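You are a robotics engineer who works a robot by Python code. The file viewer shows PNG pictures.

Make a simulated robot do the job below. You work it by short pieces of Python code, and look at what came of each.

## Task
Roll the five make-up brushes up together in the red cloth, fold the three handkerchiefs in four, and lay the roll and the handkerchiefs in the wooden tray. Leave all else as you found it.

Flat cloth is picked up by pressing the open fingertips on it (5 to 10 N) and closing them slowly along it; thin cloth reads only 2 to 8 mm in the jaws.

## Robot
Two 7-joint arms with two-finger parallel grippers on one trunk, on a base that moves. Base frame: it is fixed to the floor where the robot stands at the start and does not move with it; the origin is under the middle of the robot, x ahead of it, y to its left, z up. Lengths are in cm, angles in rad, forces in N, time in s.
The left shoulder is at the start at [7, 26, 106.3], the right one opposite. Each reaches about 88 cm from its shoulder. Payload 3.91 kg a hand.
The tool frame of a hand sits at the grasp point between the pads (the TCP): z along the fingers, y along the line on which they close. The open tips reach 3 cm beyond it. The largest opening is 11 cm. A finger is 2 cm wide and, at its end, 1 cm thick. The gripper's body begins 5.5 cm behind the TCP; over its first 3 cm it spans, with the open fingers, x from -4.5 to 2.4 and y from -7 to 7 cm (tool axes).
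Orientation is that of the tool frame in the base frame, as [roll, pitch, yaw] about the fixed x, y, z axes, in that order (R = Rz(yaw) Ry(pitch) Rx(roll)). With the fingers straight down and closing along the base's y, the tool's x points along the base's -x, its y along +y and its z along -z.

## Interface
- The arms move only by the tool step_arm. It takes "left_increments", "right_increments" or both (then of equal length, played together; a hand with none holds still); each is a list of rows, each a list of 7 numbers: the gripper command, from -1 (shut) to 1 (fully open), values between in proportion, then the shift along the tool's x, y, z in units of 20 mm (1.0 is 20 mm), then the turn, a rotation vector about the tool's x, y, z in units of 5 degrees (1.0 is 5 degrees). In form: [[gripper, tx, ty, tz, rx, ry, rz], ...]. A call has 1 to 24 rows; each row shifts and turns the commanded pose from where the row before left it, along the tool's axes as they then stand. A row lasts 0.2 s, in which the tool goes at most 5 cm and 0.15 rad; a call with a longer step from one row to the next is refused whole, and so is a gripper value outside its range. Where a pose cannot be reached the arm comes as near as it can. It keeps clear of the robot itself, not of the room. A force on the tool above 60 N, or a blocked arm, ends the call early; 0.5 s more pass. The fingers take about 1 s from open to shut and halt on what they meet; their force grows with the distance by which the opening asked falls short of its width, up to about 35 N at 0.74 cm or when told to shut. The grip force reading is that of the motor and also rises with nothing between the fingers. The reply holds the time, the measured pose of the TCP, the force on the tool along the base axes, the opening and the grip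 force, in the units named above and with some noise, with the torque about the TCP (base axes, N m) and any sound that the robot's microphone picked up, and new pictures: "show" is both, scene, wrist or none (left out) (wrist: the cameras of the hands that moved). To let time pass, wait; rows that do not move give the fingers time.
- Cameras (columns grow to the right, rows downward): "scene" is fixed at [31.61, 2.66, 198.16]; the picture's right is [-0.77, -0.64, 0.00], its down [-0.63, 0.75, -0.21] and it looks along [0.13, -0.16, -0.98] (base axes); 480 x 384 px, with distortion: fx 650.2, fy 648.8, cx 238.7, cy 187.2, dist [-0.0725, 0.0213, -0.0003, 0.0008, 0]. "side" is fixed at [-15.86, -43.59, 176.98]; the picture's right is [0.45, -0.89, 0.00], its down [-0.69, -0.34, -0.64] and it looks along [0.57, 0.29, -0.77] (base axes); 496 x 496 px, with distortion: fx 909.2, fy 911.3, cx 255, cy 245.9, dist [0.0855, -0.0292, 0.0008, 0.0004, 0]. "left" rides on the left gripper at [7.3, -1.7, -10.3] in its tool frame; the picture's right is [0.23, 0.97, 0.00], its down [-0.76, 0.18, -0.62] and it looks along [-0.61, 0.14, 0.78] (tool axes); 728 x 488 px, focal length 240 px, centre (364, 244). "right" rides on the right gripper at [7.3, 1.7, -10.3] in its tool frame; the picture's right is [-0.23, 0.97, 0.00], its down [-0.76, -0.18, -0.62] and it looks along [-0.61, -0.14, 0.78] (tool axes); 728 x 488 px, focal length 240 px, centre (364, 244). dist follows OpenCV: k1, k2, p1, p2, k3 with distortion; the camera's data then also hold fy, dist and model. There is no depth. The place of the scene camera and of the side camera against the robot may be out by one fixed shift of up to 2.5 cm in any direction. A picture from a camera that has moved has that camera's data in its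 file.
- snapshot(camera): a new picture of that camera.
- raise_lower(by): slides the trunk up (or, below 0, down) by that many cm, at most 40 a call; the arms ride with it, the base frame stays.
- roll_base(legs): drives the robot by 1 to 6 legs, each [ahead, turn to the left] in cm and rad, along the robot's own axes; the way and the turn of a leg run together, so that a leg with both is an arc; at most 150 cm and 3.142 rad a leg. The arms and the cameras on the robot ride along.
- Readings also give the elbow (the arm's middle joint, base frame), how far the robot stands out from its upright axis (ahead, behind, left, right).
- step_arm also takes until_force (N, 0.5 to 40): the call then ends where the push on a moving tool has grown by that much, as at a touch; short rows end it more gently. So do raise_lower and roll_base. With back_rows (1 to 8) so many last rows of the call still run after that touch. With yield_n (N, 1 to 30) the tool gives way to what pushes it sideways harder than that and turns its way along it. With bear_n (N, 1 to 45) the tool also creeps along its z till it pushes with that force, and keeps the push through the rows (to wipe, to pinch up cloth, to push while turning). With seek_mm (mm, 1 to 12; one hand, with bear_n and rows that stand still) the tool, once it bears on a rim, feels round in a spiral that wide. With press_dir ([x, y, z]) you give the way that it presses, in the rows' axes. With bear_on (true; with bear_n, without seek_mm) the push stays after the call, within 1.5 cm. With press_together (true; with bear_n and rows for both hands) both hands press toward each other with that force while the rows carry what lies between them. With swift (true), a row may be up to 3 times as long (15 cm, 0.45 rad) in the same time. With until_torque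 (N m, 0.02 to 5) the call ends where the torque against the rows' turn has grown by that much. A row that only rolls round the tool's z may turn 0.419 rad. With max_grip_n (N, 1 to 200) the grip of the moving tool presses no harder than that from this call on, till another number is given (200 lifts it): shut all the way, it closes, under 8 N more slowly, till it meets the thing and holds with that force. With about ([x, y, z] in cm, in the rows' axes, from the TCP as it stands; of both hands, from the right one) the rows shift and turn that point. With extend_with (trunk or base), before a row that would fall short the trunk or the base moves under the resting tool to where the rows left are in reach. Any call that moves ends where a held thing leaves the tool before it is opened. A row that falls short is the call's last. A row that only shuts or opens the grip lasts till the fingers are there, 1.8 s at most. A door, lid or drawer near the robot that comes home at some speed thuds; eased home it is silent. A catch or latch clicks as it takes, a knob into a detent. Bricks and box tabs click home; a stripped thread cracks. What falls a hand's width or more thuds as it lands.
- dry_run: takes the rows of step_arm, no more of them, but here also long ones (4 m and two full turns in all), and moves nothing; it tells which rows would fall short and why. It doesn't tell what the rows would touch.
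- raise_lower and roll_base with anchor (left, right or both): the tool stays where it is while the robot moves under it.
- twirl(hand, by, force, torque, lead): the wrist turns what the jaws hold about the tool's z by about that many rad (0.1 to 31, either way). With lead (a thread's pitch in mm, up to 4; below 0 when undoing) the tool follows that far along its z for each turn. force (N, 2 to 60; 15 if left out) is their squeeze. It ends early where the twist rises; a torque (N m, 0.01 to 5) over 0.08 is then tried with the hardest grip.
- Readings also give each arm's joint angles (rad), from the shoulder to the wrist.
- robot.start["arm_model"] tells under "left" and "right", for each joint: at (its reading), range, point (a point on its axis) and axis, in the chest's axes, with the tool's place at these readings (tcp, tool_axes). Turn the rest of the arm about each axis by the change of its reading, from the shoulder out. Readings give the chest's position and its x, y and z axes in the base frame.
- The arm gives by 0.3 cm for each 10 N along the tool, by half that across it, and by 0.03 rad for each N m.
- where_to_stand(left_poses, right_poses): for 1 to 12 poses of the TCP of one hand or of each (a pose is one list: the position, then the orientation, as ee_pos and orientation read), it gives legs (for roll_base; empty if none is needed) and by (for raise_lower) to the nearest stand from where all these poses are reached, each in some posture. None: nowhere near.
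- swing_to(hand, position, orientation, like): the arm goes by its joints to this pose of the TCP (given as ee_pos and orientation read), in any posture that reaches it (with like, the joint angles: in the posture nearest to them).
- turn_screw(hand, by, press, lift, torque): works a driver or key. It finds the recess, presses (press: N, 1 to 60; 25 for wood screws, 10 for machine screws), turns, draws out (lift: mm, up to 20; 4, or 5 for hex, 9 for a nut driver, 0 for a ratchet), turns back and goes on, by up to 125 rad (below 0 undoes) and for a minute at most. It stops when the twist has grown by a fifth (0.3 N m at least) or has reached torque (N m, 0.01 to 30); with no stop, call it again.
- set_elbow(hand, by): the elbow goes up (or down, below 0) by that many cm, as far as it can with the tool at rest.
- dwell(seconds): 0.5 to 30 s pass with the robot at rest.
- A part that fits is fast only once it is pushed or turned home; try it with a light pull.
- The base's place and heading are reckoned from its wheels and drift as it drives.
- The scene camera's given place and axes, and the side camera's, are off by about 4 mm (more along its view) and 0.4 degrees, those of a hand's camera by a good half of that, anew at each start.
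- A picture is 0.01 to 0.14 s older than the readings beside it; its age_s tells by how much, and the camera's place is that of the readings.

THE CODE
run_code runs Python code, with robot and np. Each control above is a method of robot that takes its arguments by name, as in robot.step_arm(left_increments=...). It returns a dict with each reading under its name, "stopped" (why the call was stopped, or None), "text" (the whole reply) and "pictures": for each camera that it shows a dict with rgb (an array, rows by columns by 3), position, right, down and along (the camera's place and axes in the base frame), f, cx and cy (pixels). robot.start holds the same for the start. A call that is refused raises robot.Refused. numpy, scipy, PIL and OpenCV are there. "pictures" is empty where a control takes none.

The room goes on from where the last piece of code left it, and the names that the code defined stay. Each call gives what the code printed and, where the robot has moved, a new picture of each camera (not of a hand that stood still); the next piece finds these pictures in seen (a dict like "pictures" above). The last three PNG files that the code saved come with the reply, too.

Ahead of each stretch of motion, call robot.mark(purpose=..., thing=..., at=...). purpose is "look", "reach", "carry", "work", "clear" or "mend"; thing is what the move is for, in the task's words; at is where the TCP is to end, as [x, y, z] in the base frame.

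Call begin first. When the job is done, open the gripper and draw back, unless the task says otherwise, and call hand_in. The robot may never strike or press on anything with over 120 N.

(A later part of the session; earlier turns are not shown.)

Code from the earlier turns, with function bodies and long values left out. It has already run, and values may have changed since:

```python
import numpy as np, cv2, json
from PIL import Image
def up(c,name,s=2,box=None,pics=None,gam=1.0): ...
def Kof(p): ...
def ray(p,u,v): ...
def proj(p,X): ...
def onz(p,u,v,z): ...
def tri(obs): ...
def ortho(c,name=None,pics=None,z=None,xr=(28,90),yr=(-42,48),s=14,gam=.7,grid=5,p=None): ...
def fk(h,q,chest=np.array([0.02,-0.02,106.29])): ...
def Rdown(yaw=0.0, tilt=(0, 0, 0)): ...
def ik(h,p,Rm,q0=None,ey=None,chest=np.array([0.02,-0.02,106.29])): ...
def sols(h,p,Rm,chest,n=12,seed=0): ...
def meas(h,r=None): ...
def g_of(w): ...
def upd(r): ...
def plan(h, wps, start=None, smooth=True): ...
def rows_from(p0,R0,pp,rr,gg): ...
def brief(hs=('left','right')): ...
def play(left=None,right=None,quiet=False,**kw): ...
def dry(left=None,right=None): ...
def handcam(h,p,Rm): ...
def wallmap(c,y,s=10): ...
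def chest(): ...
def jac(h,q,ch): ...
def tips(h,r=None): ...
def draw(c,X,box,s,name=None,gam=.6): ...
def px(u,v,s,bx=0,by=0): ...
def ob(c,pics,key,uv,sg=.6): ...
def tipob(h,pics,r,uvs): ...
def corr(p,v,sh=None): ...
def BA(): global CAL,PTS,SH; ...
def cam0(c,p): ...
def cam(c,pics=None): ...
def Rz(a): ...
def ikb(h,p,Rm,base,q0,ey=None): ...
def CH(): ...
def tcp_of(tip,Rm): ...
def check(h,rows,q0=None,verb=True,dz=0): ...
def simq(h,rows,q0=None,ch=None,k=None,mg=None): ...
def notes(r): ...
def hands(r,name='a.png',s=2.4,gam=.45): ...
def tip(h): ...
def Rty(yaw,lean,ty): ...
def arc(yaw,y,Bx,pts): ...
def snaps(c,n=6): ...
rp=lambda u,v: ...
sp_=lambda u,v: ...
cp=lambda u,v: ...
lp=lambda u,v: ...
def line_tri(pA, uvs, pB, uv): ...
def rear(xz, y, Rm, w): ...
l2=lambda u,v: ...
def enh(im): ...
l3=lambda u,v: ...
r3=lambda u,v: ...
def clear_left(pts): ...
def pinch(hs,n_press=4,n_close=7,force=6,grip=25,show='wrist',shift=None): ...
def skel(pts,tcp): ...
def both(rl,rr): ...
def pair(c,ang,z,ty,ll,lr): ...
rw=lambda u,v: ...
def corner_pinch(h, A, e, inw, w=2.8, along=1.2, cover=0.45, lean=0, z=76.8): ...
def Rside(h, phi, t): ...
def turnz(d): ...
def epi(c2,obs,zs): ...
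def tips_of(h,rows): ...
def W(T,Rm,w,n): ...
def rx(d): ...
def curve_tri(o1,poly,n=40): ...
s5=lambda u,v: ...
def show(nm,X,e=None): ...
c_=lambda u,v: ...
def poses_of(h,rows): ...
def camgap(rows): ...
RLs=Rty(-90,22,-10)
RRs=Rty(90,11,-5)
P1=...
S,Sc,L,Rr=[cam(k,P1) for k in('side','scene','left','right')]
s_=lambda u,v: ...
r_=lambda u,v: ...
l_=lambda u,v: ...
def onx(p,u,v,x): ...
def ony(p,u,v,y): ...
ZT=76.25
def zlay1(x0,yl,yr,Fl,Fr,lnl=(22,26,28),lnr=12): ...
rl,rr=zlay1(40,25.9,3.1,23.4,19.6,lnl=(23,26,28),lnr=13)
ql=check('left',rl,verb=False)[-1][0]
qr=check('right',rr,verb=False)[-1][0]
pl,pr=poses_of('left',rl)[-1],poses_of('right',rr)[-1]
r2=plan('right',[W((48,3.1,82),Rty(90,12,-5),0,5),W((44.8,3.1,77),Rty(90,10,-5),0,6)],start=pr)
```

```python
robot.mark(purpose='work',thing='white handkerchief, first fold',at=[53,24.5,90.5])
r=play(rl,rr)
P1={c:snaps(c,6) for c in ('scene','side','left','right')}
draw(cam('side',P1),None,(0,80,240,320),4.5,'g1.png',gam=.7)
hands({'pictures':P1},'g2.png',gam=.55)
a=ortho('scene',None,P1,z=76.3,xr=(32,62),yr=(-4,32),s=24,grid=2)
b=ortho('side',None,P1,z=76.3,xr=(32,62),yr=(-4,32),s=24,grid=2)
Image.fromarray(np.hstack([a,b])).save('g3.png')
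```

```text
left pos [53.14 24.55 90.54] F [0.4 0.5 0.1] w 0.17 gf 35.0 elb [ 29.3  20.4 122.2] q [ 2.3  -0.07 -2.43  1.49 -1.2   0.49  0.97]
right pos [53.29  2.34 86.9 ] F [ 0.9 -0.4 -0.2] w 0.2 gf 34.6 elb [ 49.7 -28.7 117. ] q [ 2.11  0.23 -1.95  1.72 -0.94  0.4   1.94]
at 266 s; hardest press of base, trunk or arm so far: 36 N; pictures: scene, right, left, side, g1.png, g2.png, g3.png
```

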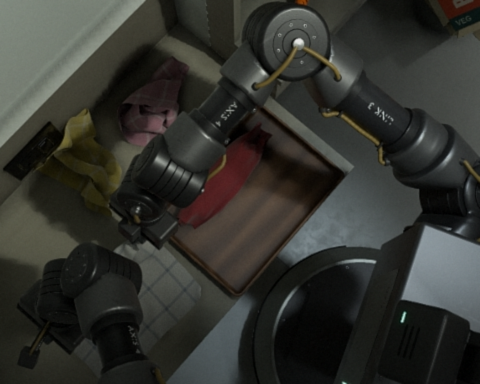

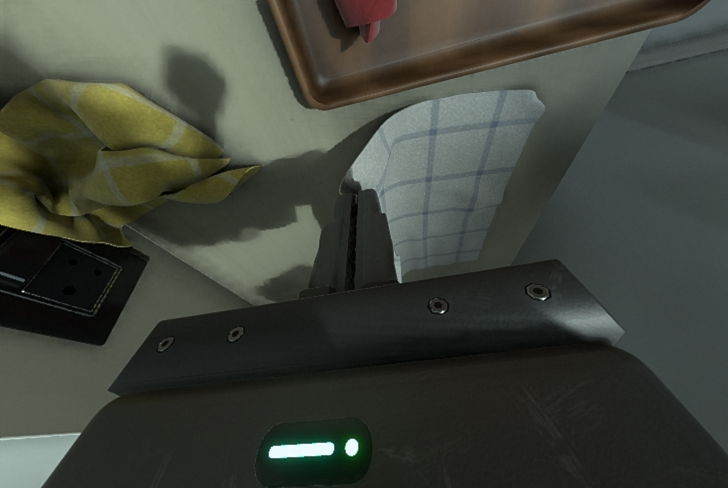

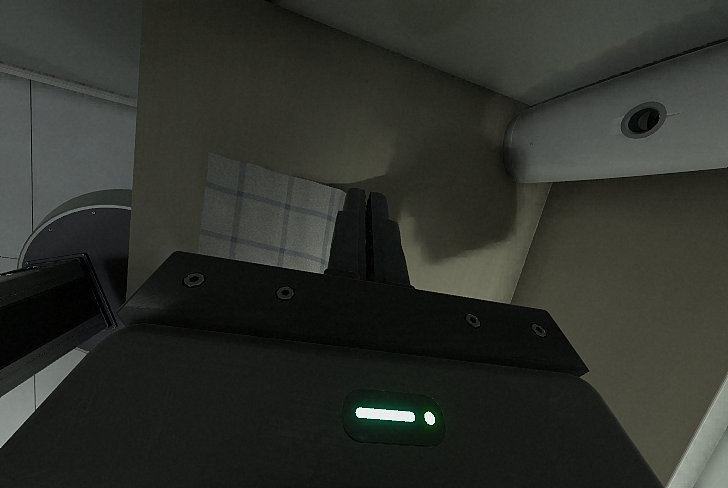

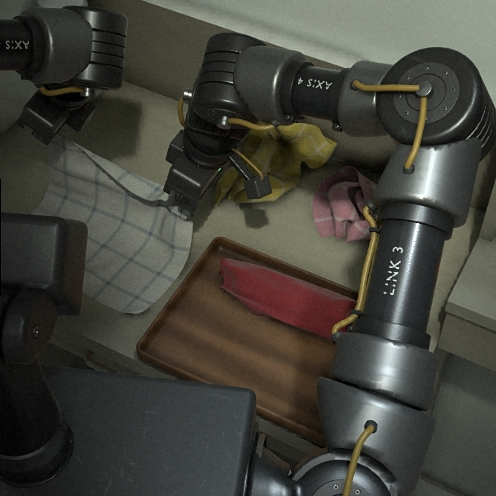

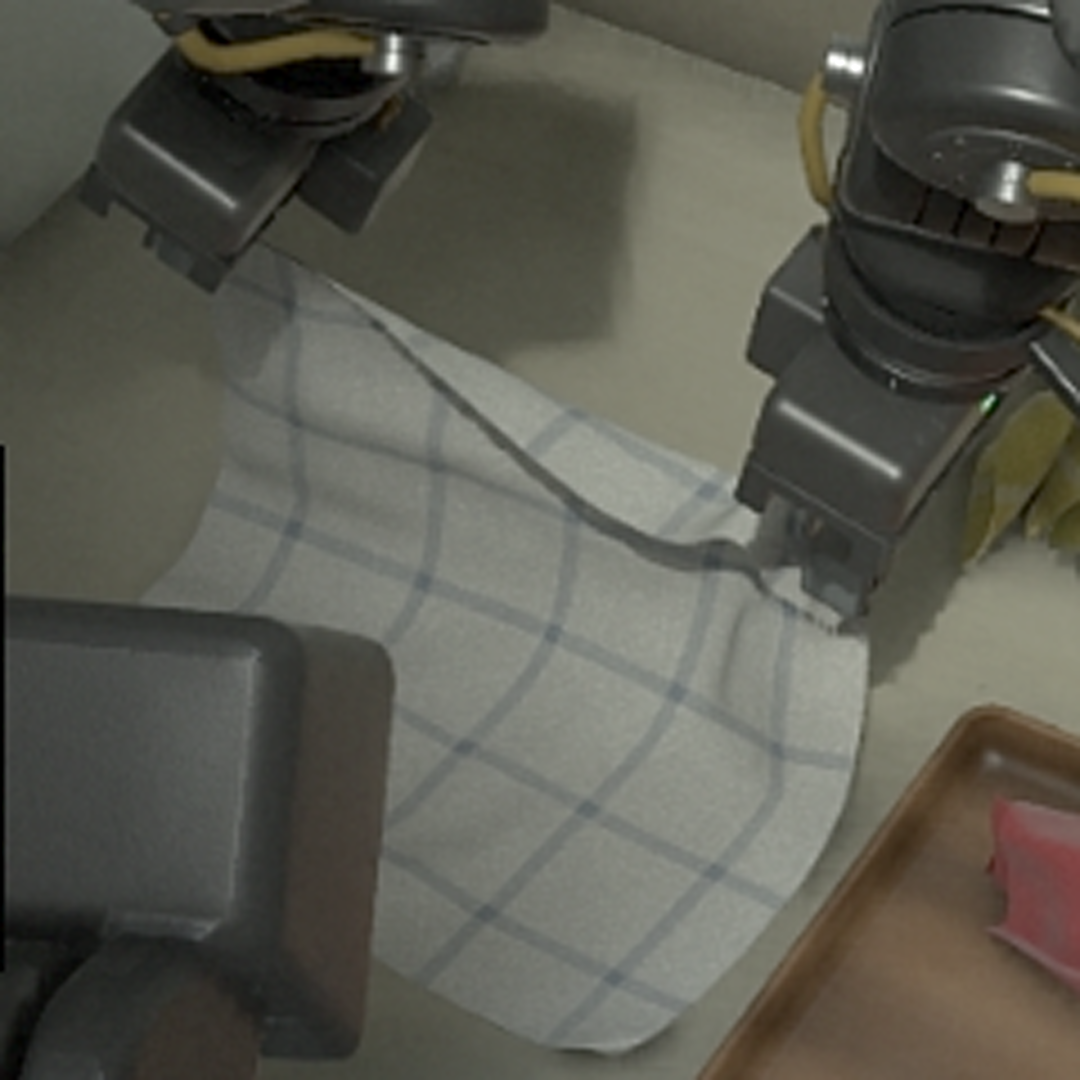

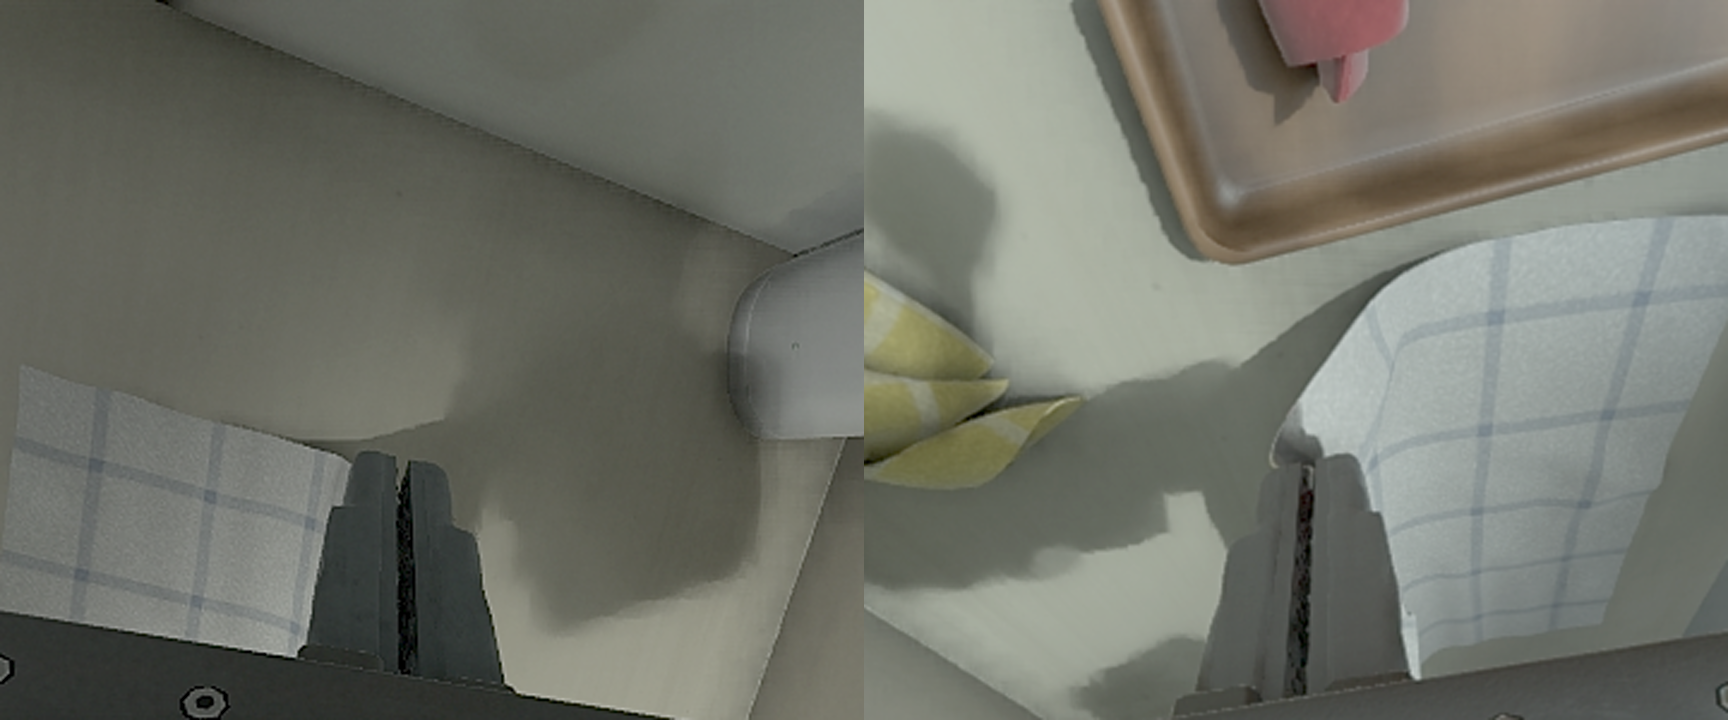

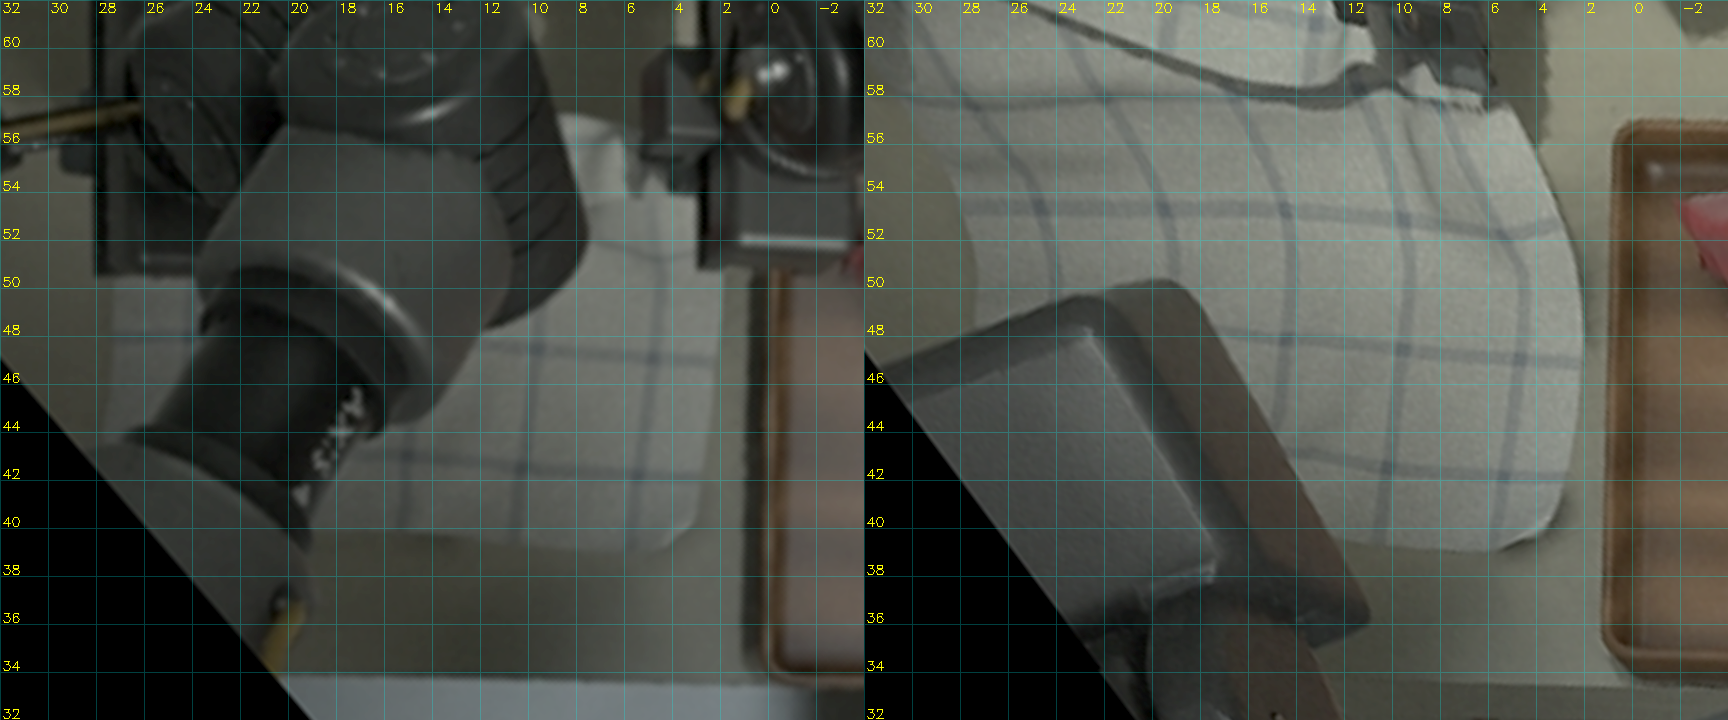

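```python
S,Sc,L,Rr=[cam(k,P1) for k in('side','scene','left','right')]
print('C',onz(L,*px(21,366,2.4,200,0),76.3).round(2),'stripe',onz(L,*px(103,390,2.4,200,0),76.3).round(2),onz(L,*px(220,425,2.4,200,0),76.3).round(2))
print('B side',onz(Rr,503,90,76.3).round(2),onz(Rr,535,91,76.5).round(2),onz(Rr,541,120,76.3).round(2))
def zlay2(xl,yl,xr,yr,sl=1.3,sr=5.2,H=12.7):
    Fl,Fr=H-sl,H-sr
    a=np.radians(45)
    rl=plan('left',[W((xl+H-0.89*Fl*np.cos(a),yl-0.4,ZT+0.6+0.86*Fl*np.sin(a)),Rty(-90,27,-15),0,6),W((xl+sl,yl,77.5),Rty(-90,25,-30),0,8)])
    rr=plan('right',[W((xr+H-0.89*Fr*np.cos(a),yr-0.2,ZT+0.6+0.86*Fr*np.sin(a)),Rty(90,13,-3),0,6),W((xr+sr,yr,76.95),Rty(90,8,-5),0,8)])
    return rl,rr
rl,rr=zlay2(40.3,27.0,39.1,3.4)
print(np.linalg.norm(tips_of('left',rl)-tips_of('right',rr),axis=1).round(1));camgap(rl);ok=both(rl,rr)
```

```text
C [40.14 27.71 76.3 ] stripe [43.17 27.47 76.3 ] [47.86 27.07 76.3 ]
B side [42.16  2.71 76.3 ] [39.95  3.27 76.5 ] [38.58  5.87 76.3 ]
[23.2 23.2 23.3 23.4 23.5 23.6 23.6 23.6 23.7 23.7 23.7 23.7 23.7 23.8]
left camera: gap to dryer 2.6, ymax 28.0, zmin 89.8
left: end elbow [ 28.9   30.21 118.08] q [ 2.16  0.19 -2.29  2.39 -1.29 -0.4   1.88] err 0.00 elbow ymax/xmax 30.4/29.1 gaps wall/dryer [4.48 6.8 ]
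right: end elbow [ 48.34 -21.39 115.82] q [ 2.06  0.03 -1.95  1.96 -1.    0.17  2.26] err 0.00 elbow ymax/xmax -21.4/49.6
arm-arm min 16.1 end 17.8
dry: every row is in reach
at 266 s; hardest press of base, trunk or arm so far: 36 N; pictures: scene, side
```

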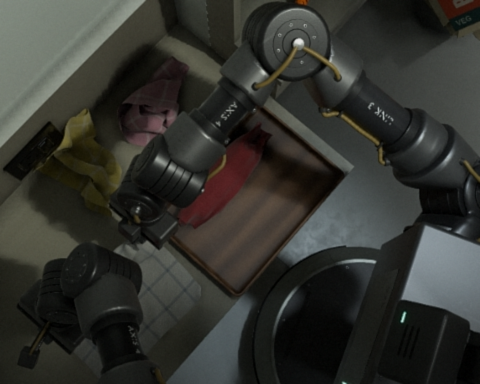

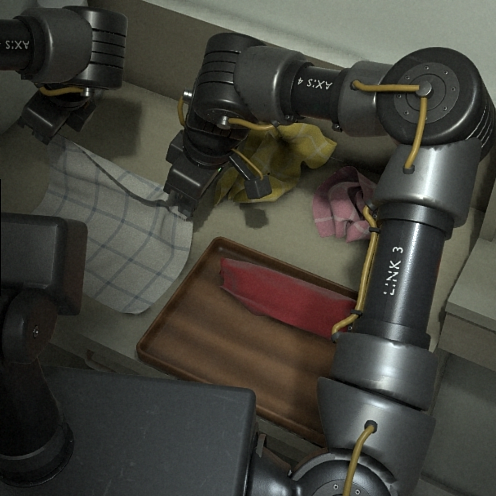

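```python
rl,rr=zlay2(40.1,27.0,38.8,3.4)
robot.mark(purpose='work',thing='white handkerchief, first fold',at=[40,25.7,79.9])
r=play(rl,rr)
def look(names=('scene','side','left','right'),xr=(32,62),yr=(-4,32),z=76.4,gam=.55,s=24):
    global P1
    P1={c:snaps(c,6) for c in names}
    ims=[draw(cam(h,P1),None,(120,0,610,300) ,1.8,gam=gam) for h in('left','right') if h in names]
    Image.fromarray(np.hstack(ims)).save('g1.png')
    Image.fromarray(np.hstack([ortho(c,None,P1,z=z,xr=xr,yr=yr,s=s,grid=2,gam=.6) for c in('scene','side')])).save('g2.png')
    Image.fromarray(np.hstack([ortho(c,None,P1,z=z,xr=xr,yr=yr,s=s,grid=2,gam=gam) for c in('left','right') if c in names])).save('g3.png')
look()
```

```text
left pos [39.95 25.64 79.95] F [0.4 0.4 0.5] w 0.17 gf 35.7 elb [ 28.7  29.  119.2] q [ 2.2   0.15 -2.34  2.39 -1.23 -0.39  1.88]
right pos [43.71  2.97 79.91] F [ 0.4 -0.6 -0.3] w 0.2 gf 35.7 elb [ 48.3 -21.3 115.9] q [ 2.06  0.03 -1.94  1.97 -1.    0.16  2.27]
at 269 s; hardest press of base, trunk or arm so far: 36 N; pictures: scene, right, left, side, g1.png, g2.png, g3.png
```

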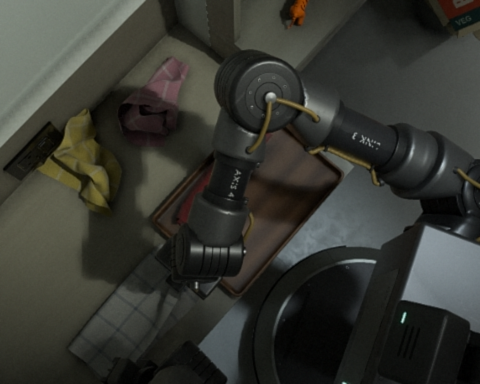

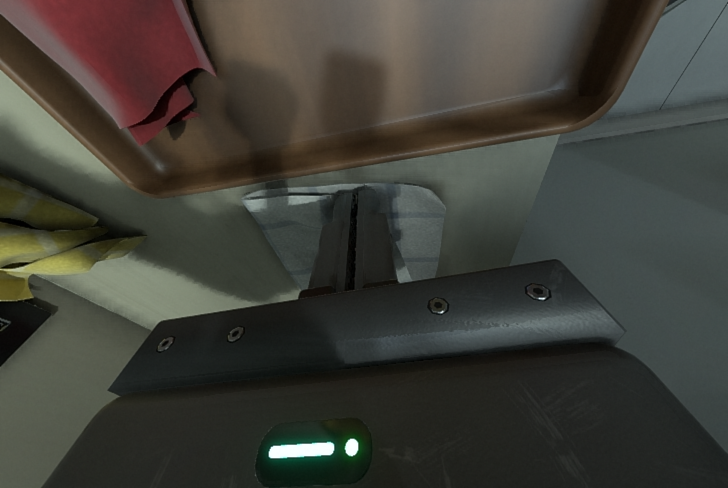

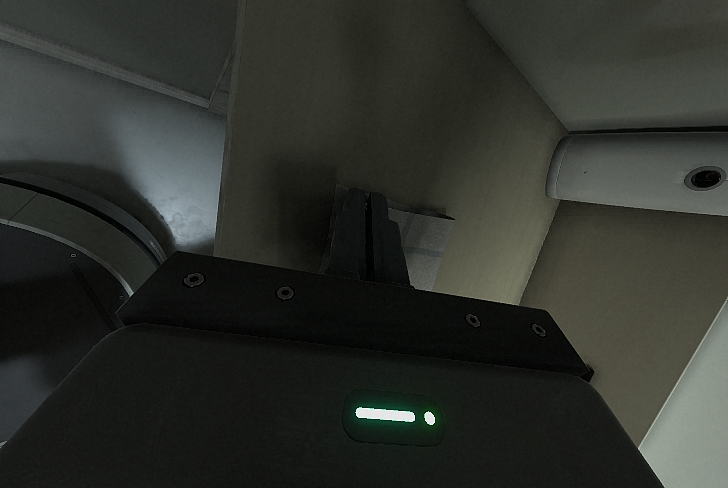

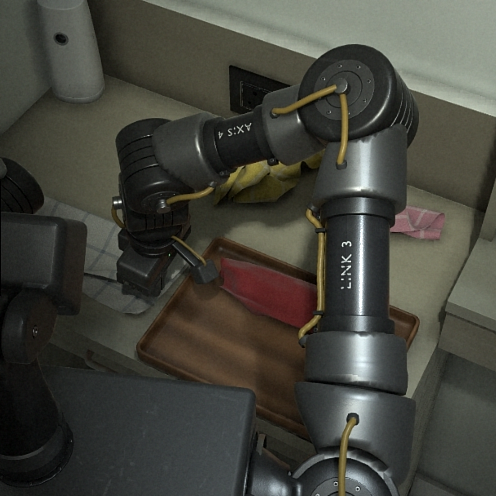

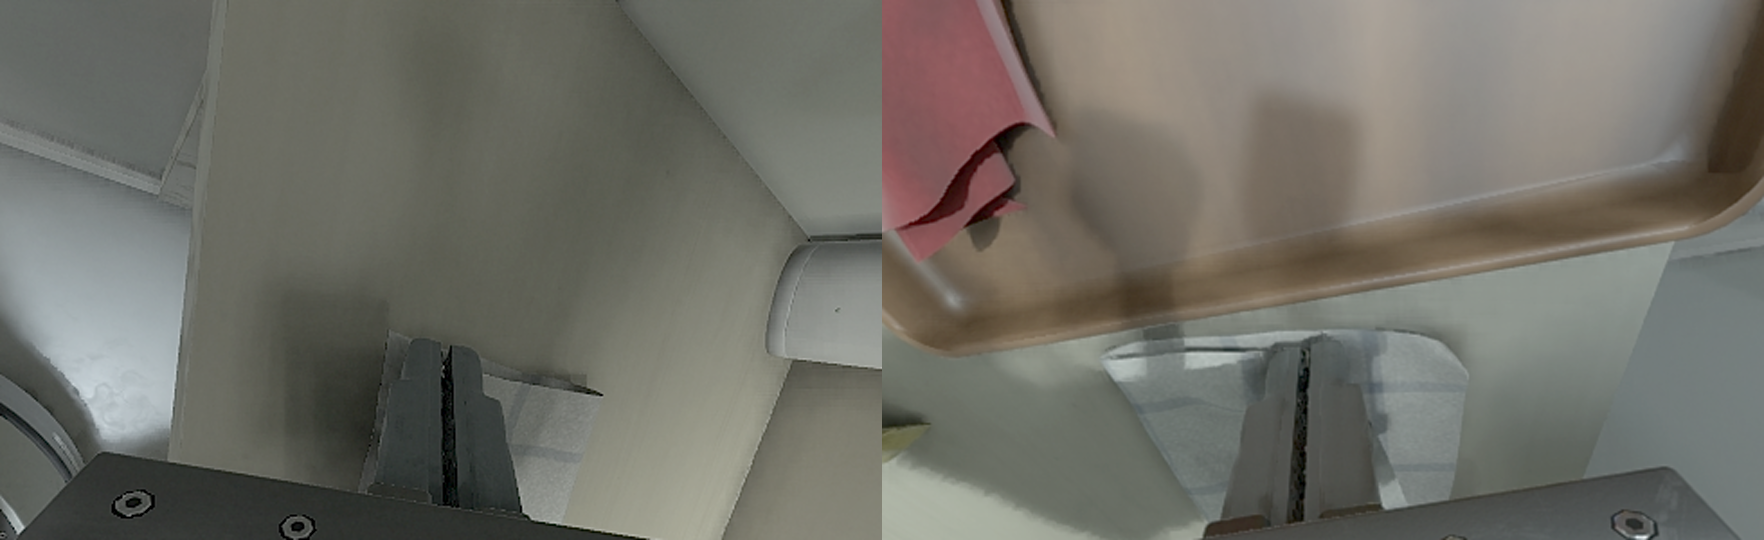

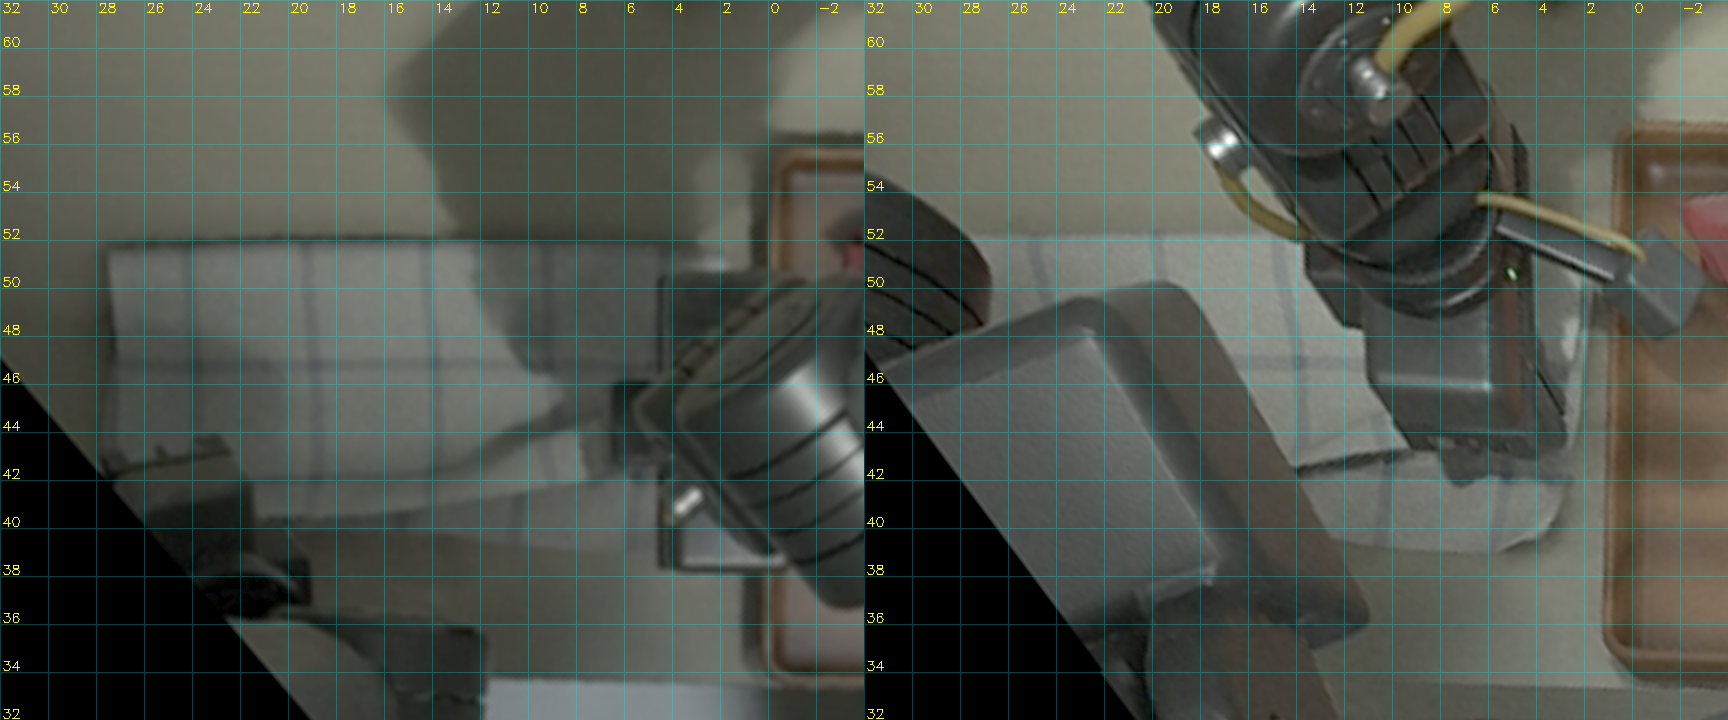

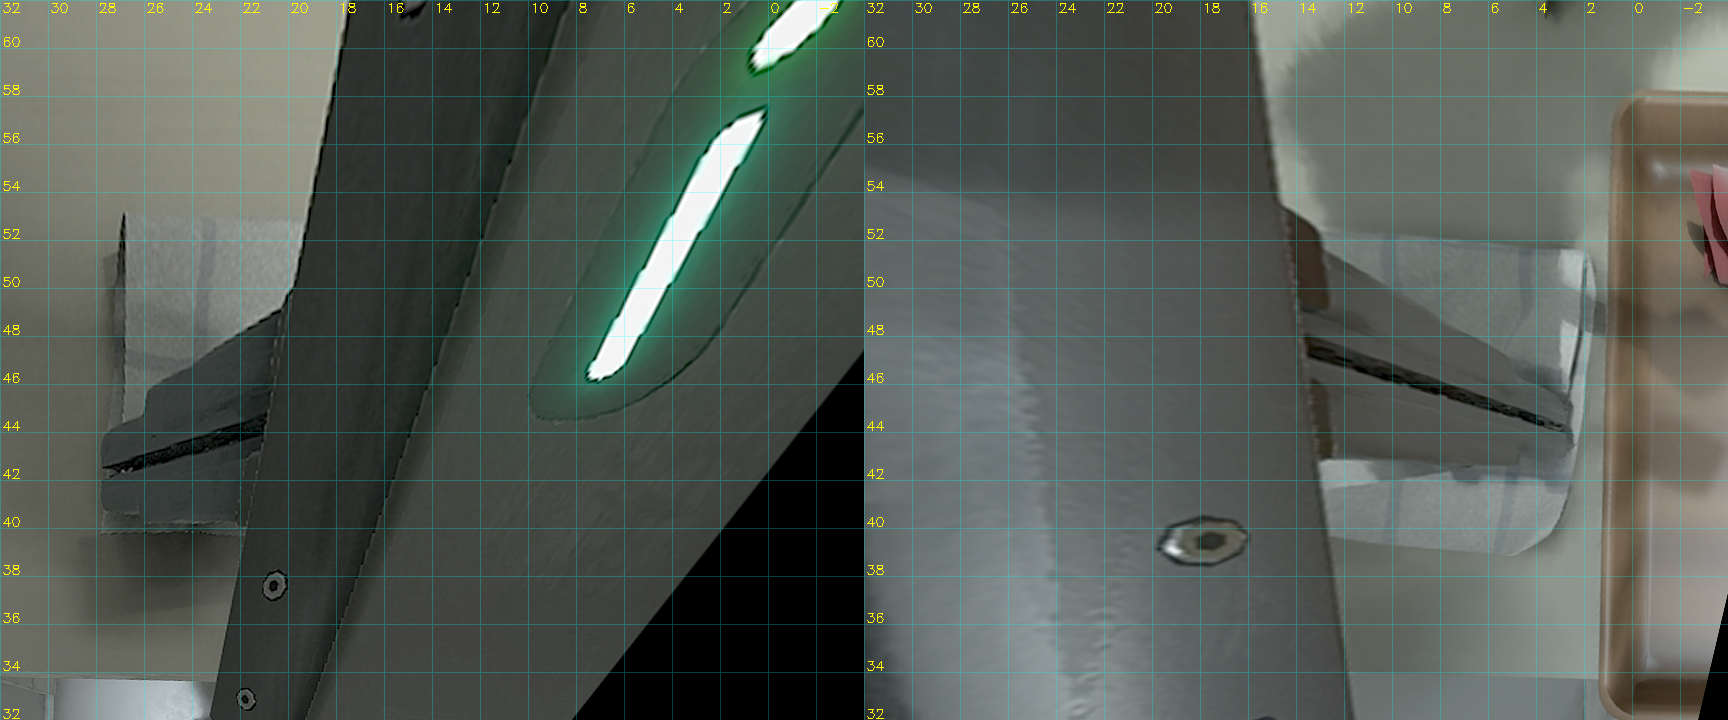

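```python
pl,Rl=meas('left');pr,Rr_=meas('right')
yl=Rl[:,1]*np.sign(Rl[0,1]);
rl=plan('left',[(pl+yl*0.6,None,1.5,3),(pl+yl*0.6+[-1.6,0,0.5],None,1.5,3),(pl+[-2,-1.5,5],Rty(-90,22,-24),2.5,5)])
rr=plan('right',[(pr+[-2.3,0,0.05],Rty(90,8,0),5,6),(pr+[-2.6,0,4.5],None,5,5)])
if both(rl,rr):
    robot.mark(purpose='clear',thing='white handkerchief',at=[float(x) for x in pr+[-2.6,0,4.5]])
    r=play(rl,rr);look()
```

```text
left: end elbow [ 24.22  31.13 123.19] q [ 2.33  0.26 -2.19  2.43 -1.22 -0.13  1.76] err 0.00 elbow ymax/xmax 31.1/28.7 gaps wall/dryer [3.77 6.96]
right: end elbow [ 47.41 -22.8  118.34] q [ 2.13  0.06 -1.85  1.98 -1.01  0.32  2.31] err 0.00 elbow ymax/xmax -21.4/48.7
arm-arm min 17.3 end 18.8
dry: every row is in reach
left pos [37.91 24.11 84.97] F [ 0.2  0.4 -0.1] w 2.57 gf 0.0 elb [ 24.   30.1 124.1] q [ 2.36  0.23 -2.24  2.43 -1.17 -0.14  1.77]
right pos [41.12  2.96 84.45] F [ 0.7 -0.4 -0.5] w 5.02 gf 0.0 elb [ 47.3 -22.7 118.4] q [ 2.13  0.06 -1.86  1.98 -1.    0.33  2.31]
at 272 s; hardest press of base, trunk or arm so far: 36 N; pictures: scene, right, left, side, g1.png, g2.png, g3.png
```

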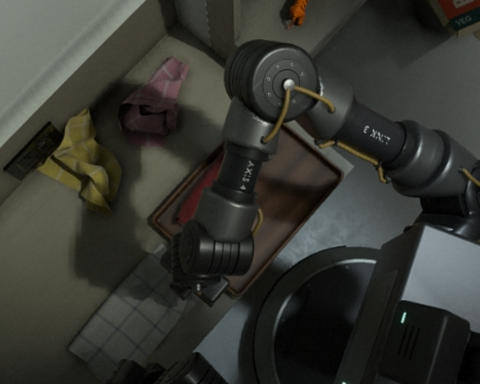

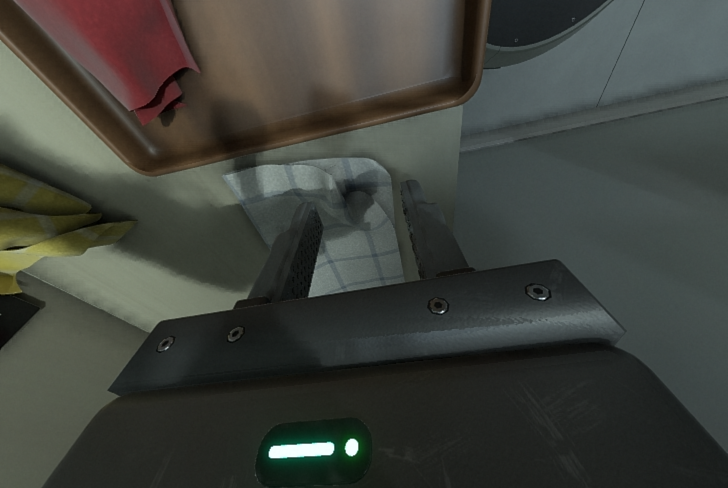

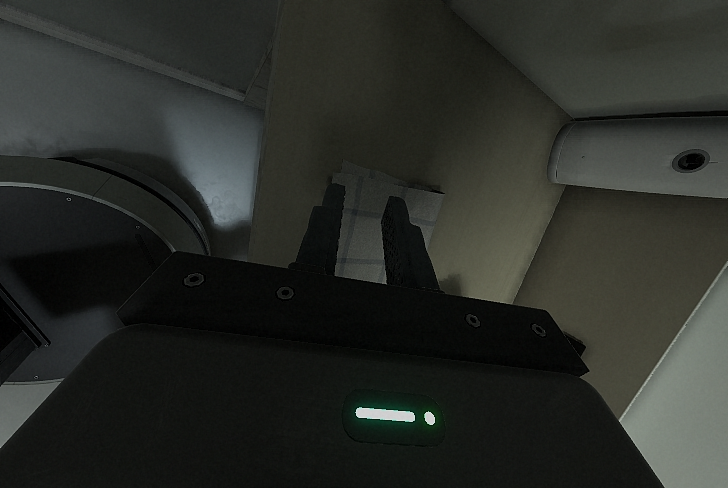

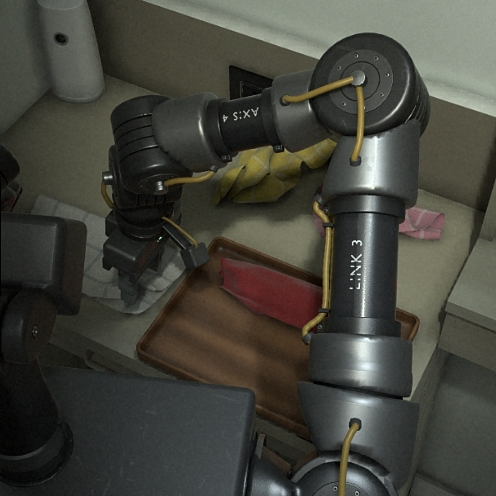

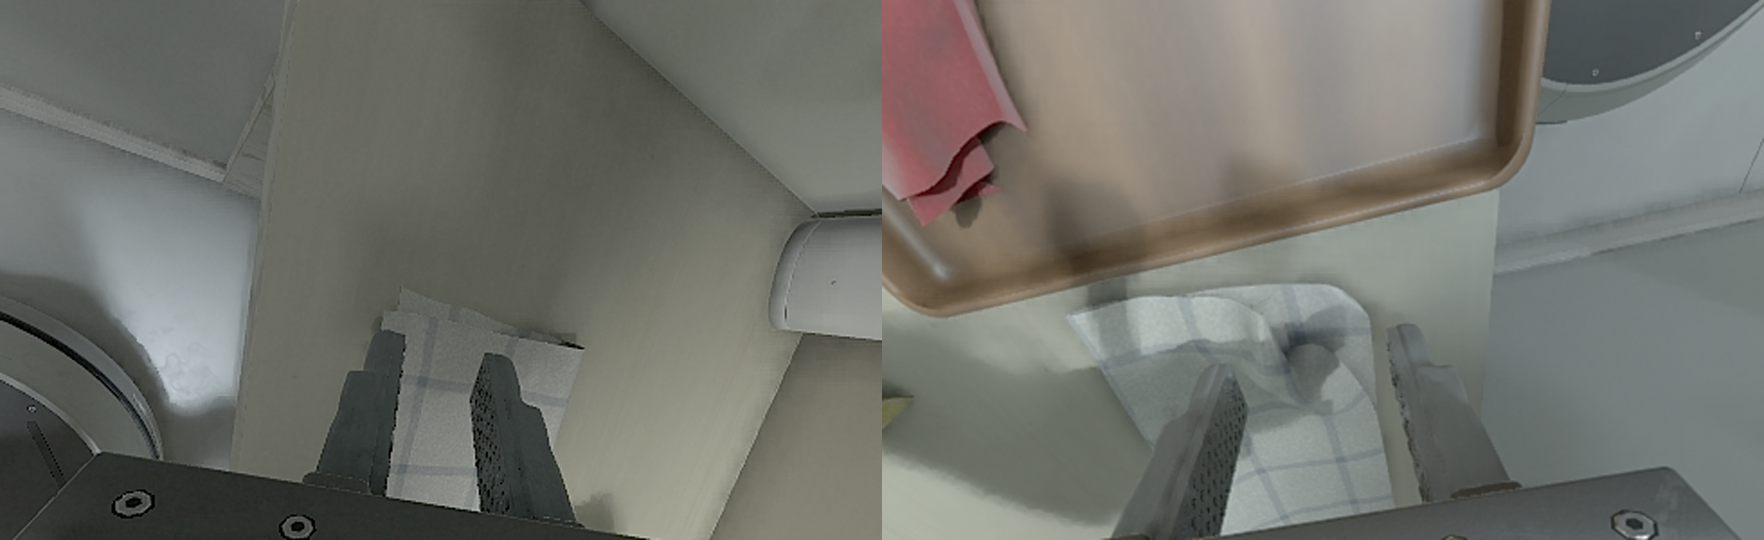

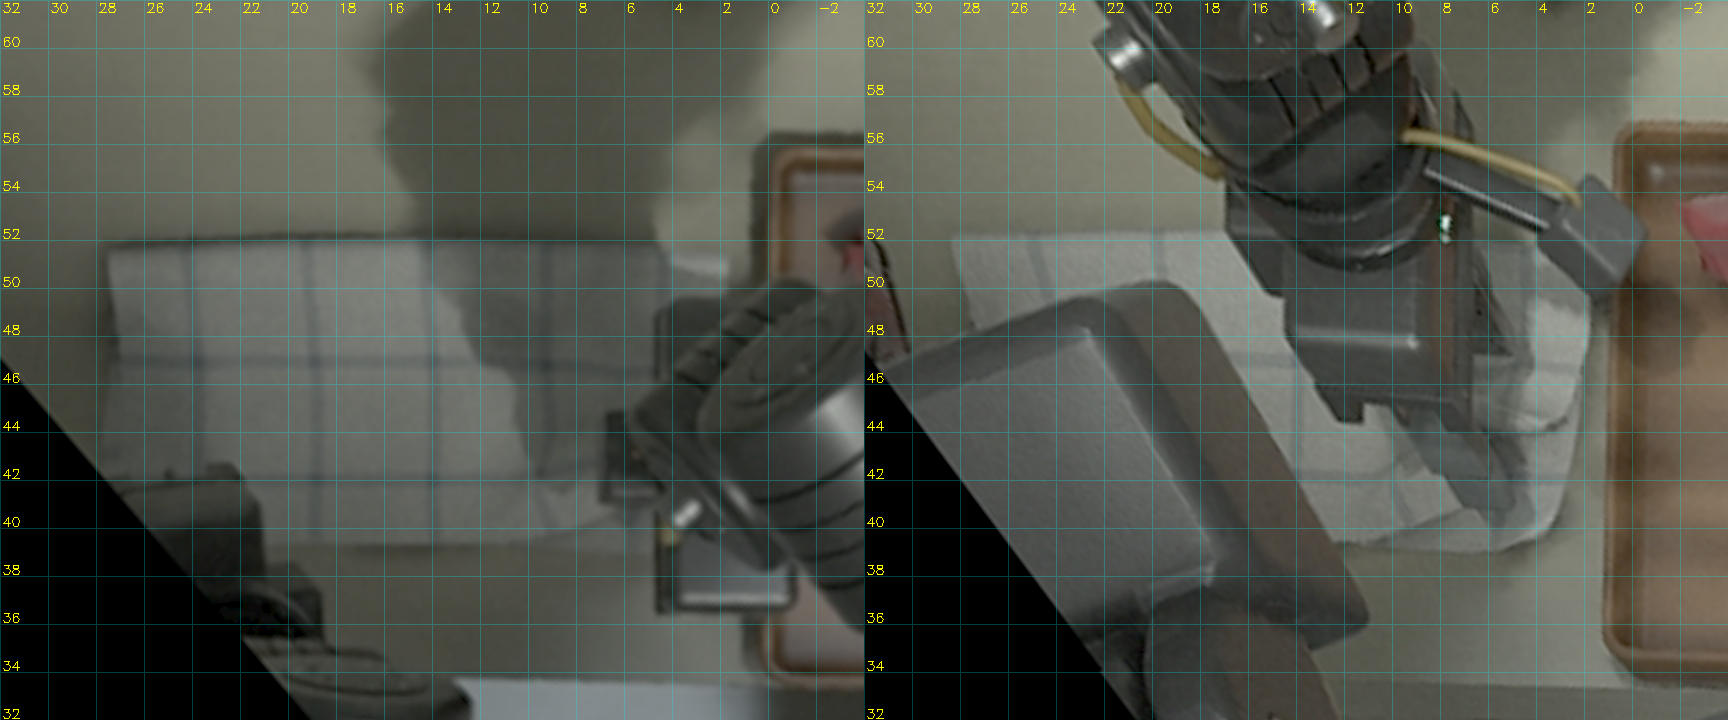

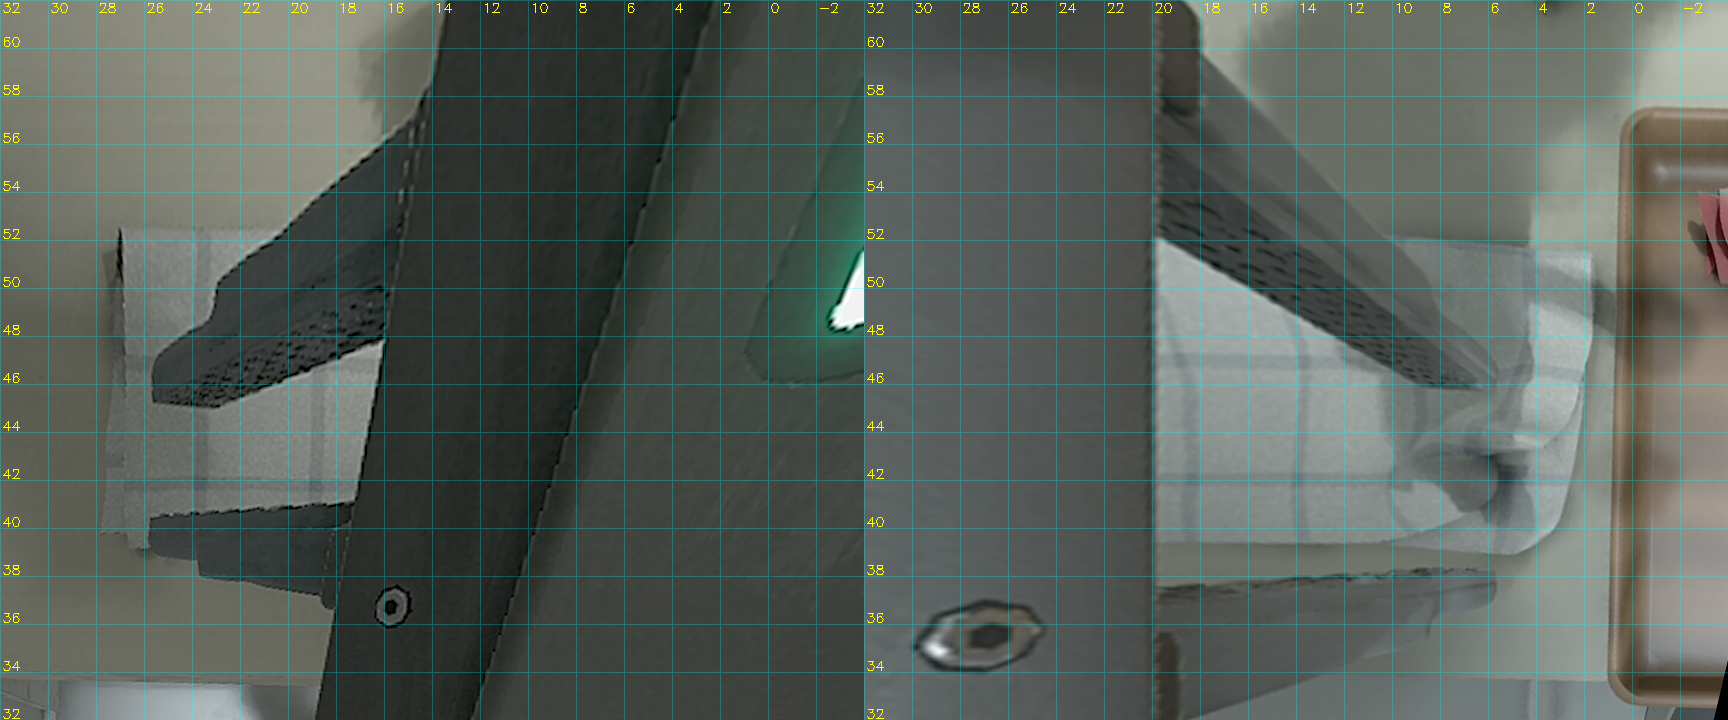

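```python
P1={c:snaps(c,12) for c in ('scene','side','left','right')}
draw(cam('right',P1),None,(270,140,420,260),9,'g1.png',gam=.75)
draw(cam('side',P1),None,(90,250,190,325),12,'g2.png',gam=.7)
```

```text
at 272 s; hardest press of base, trunk or arm so far: 36 N; pictures: g1.png, g2.png
```

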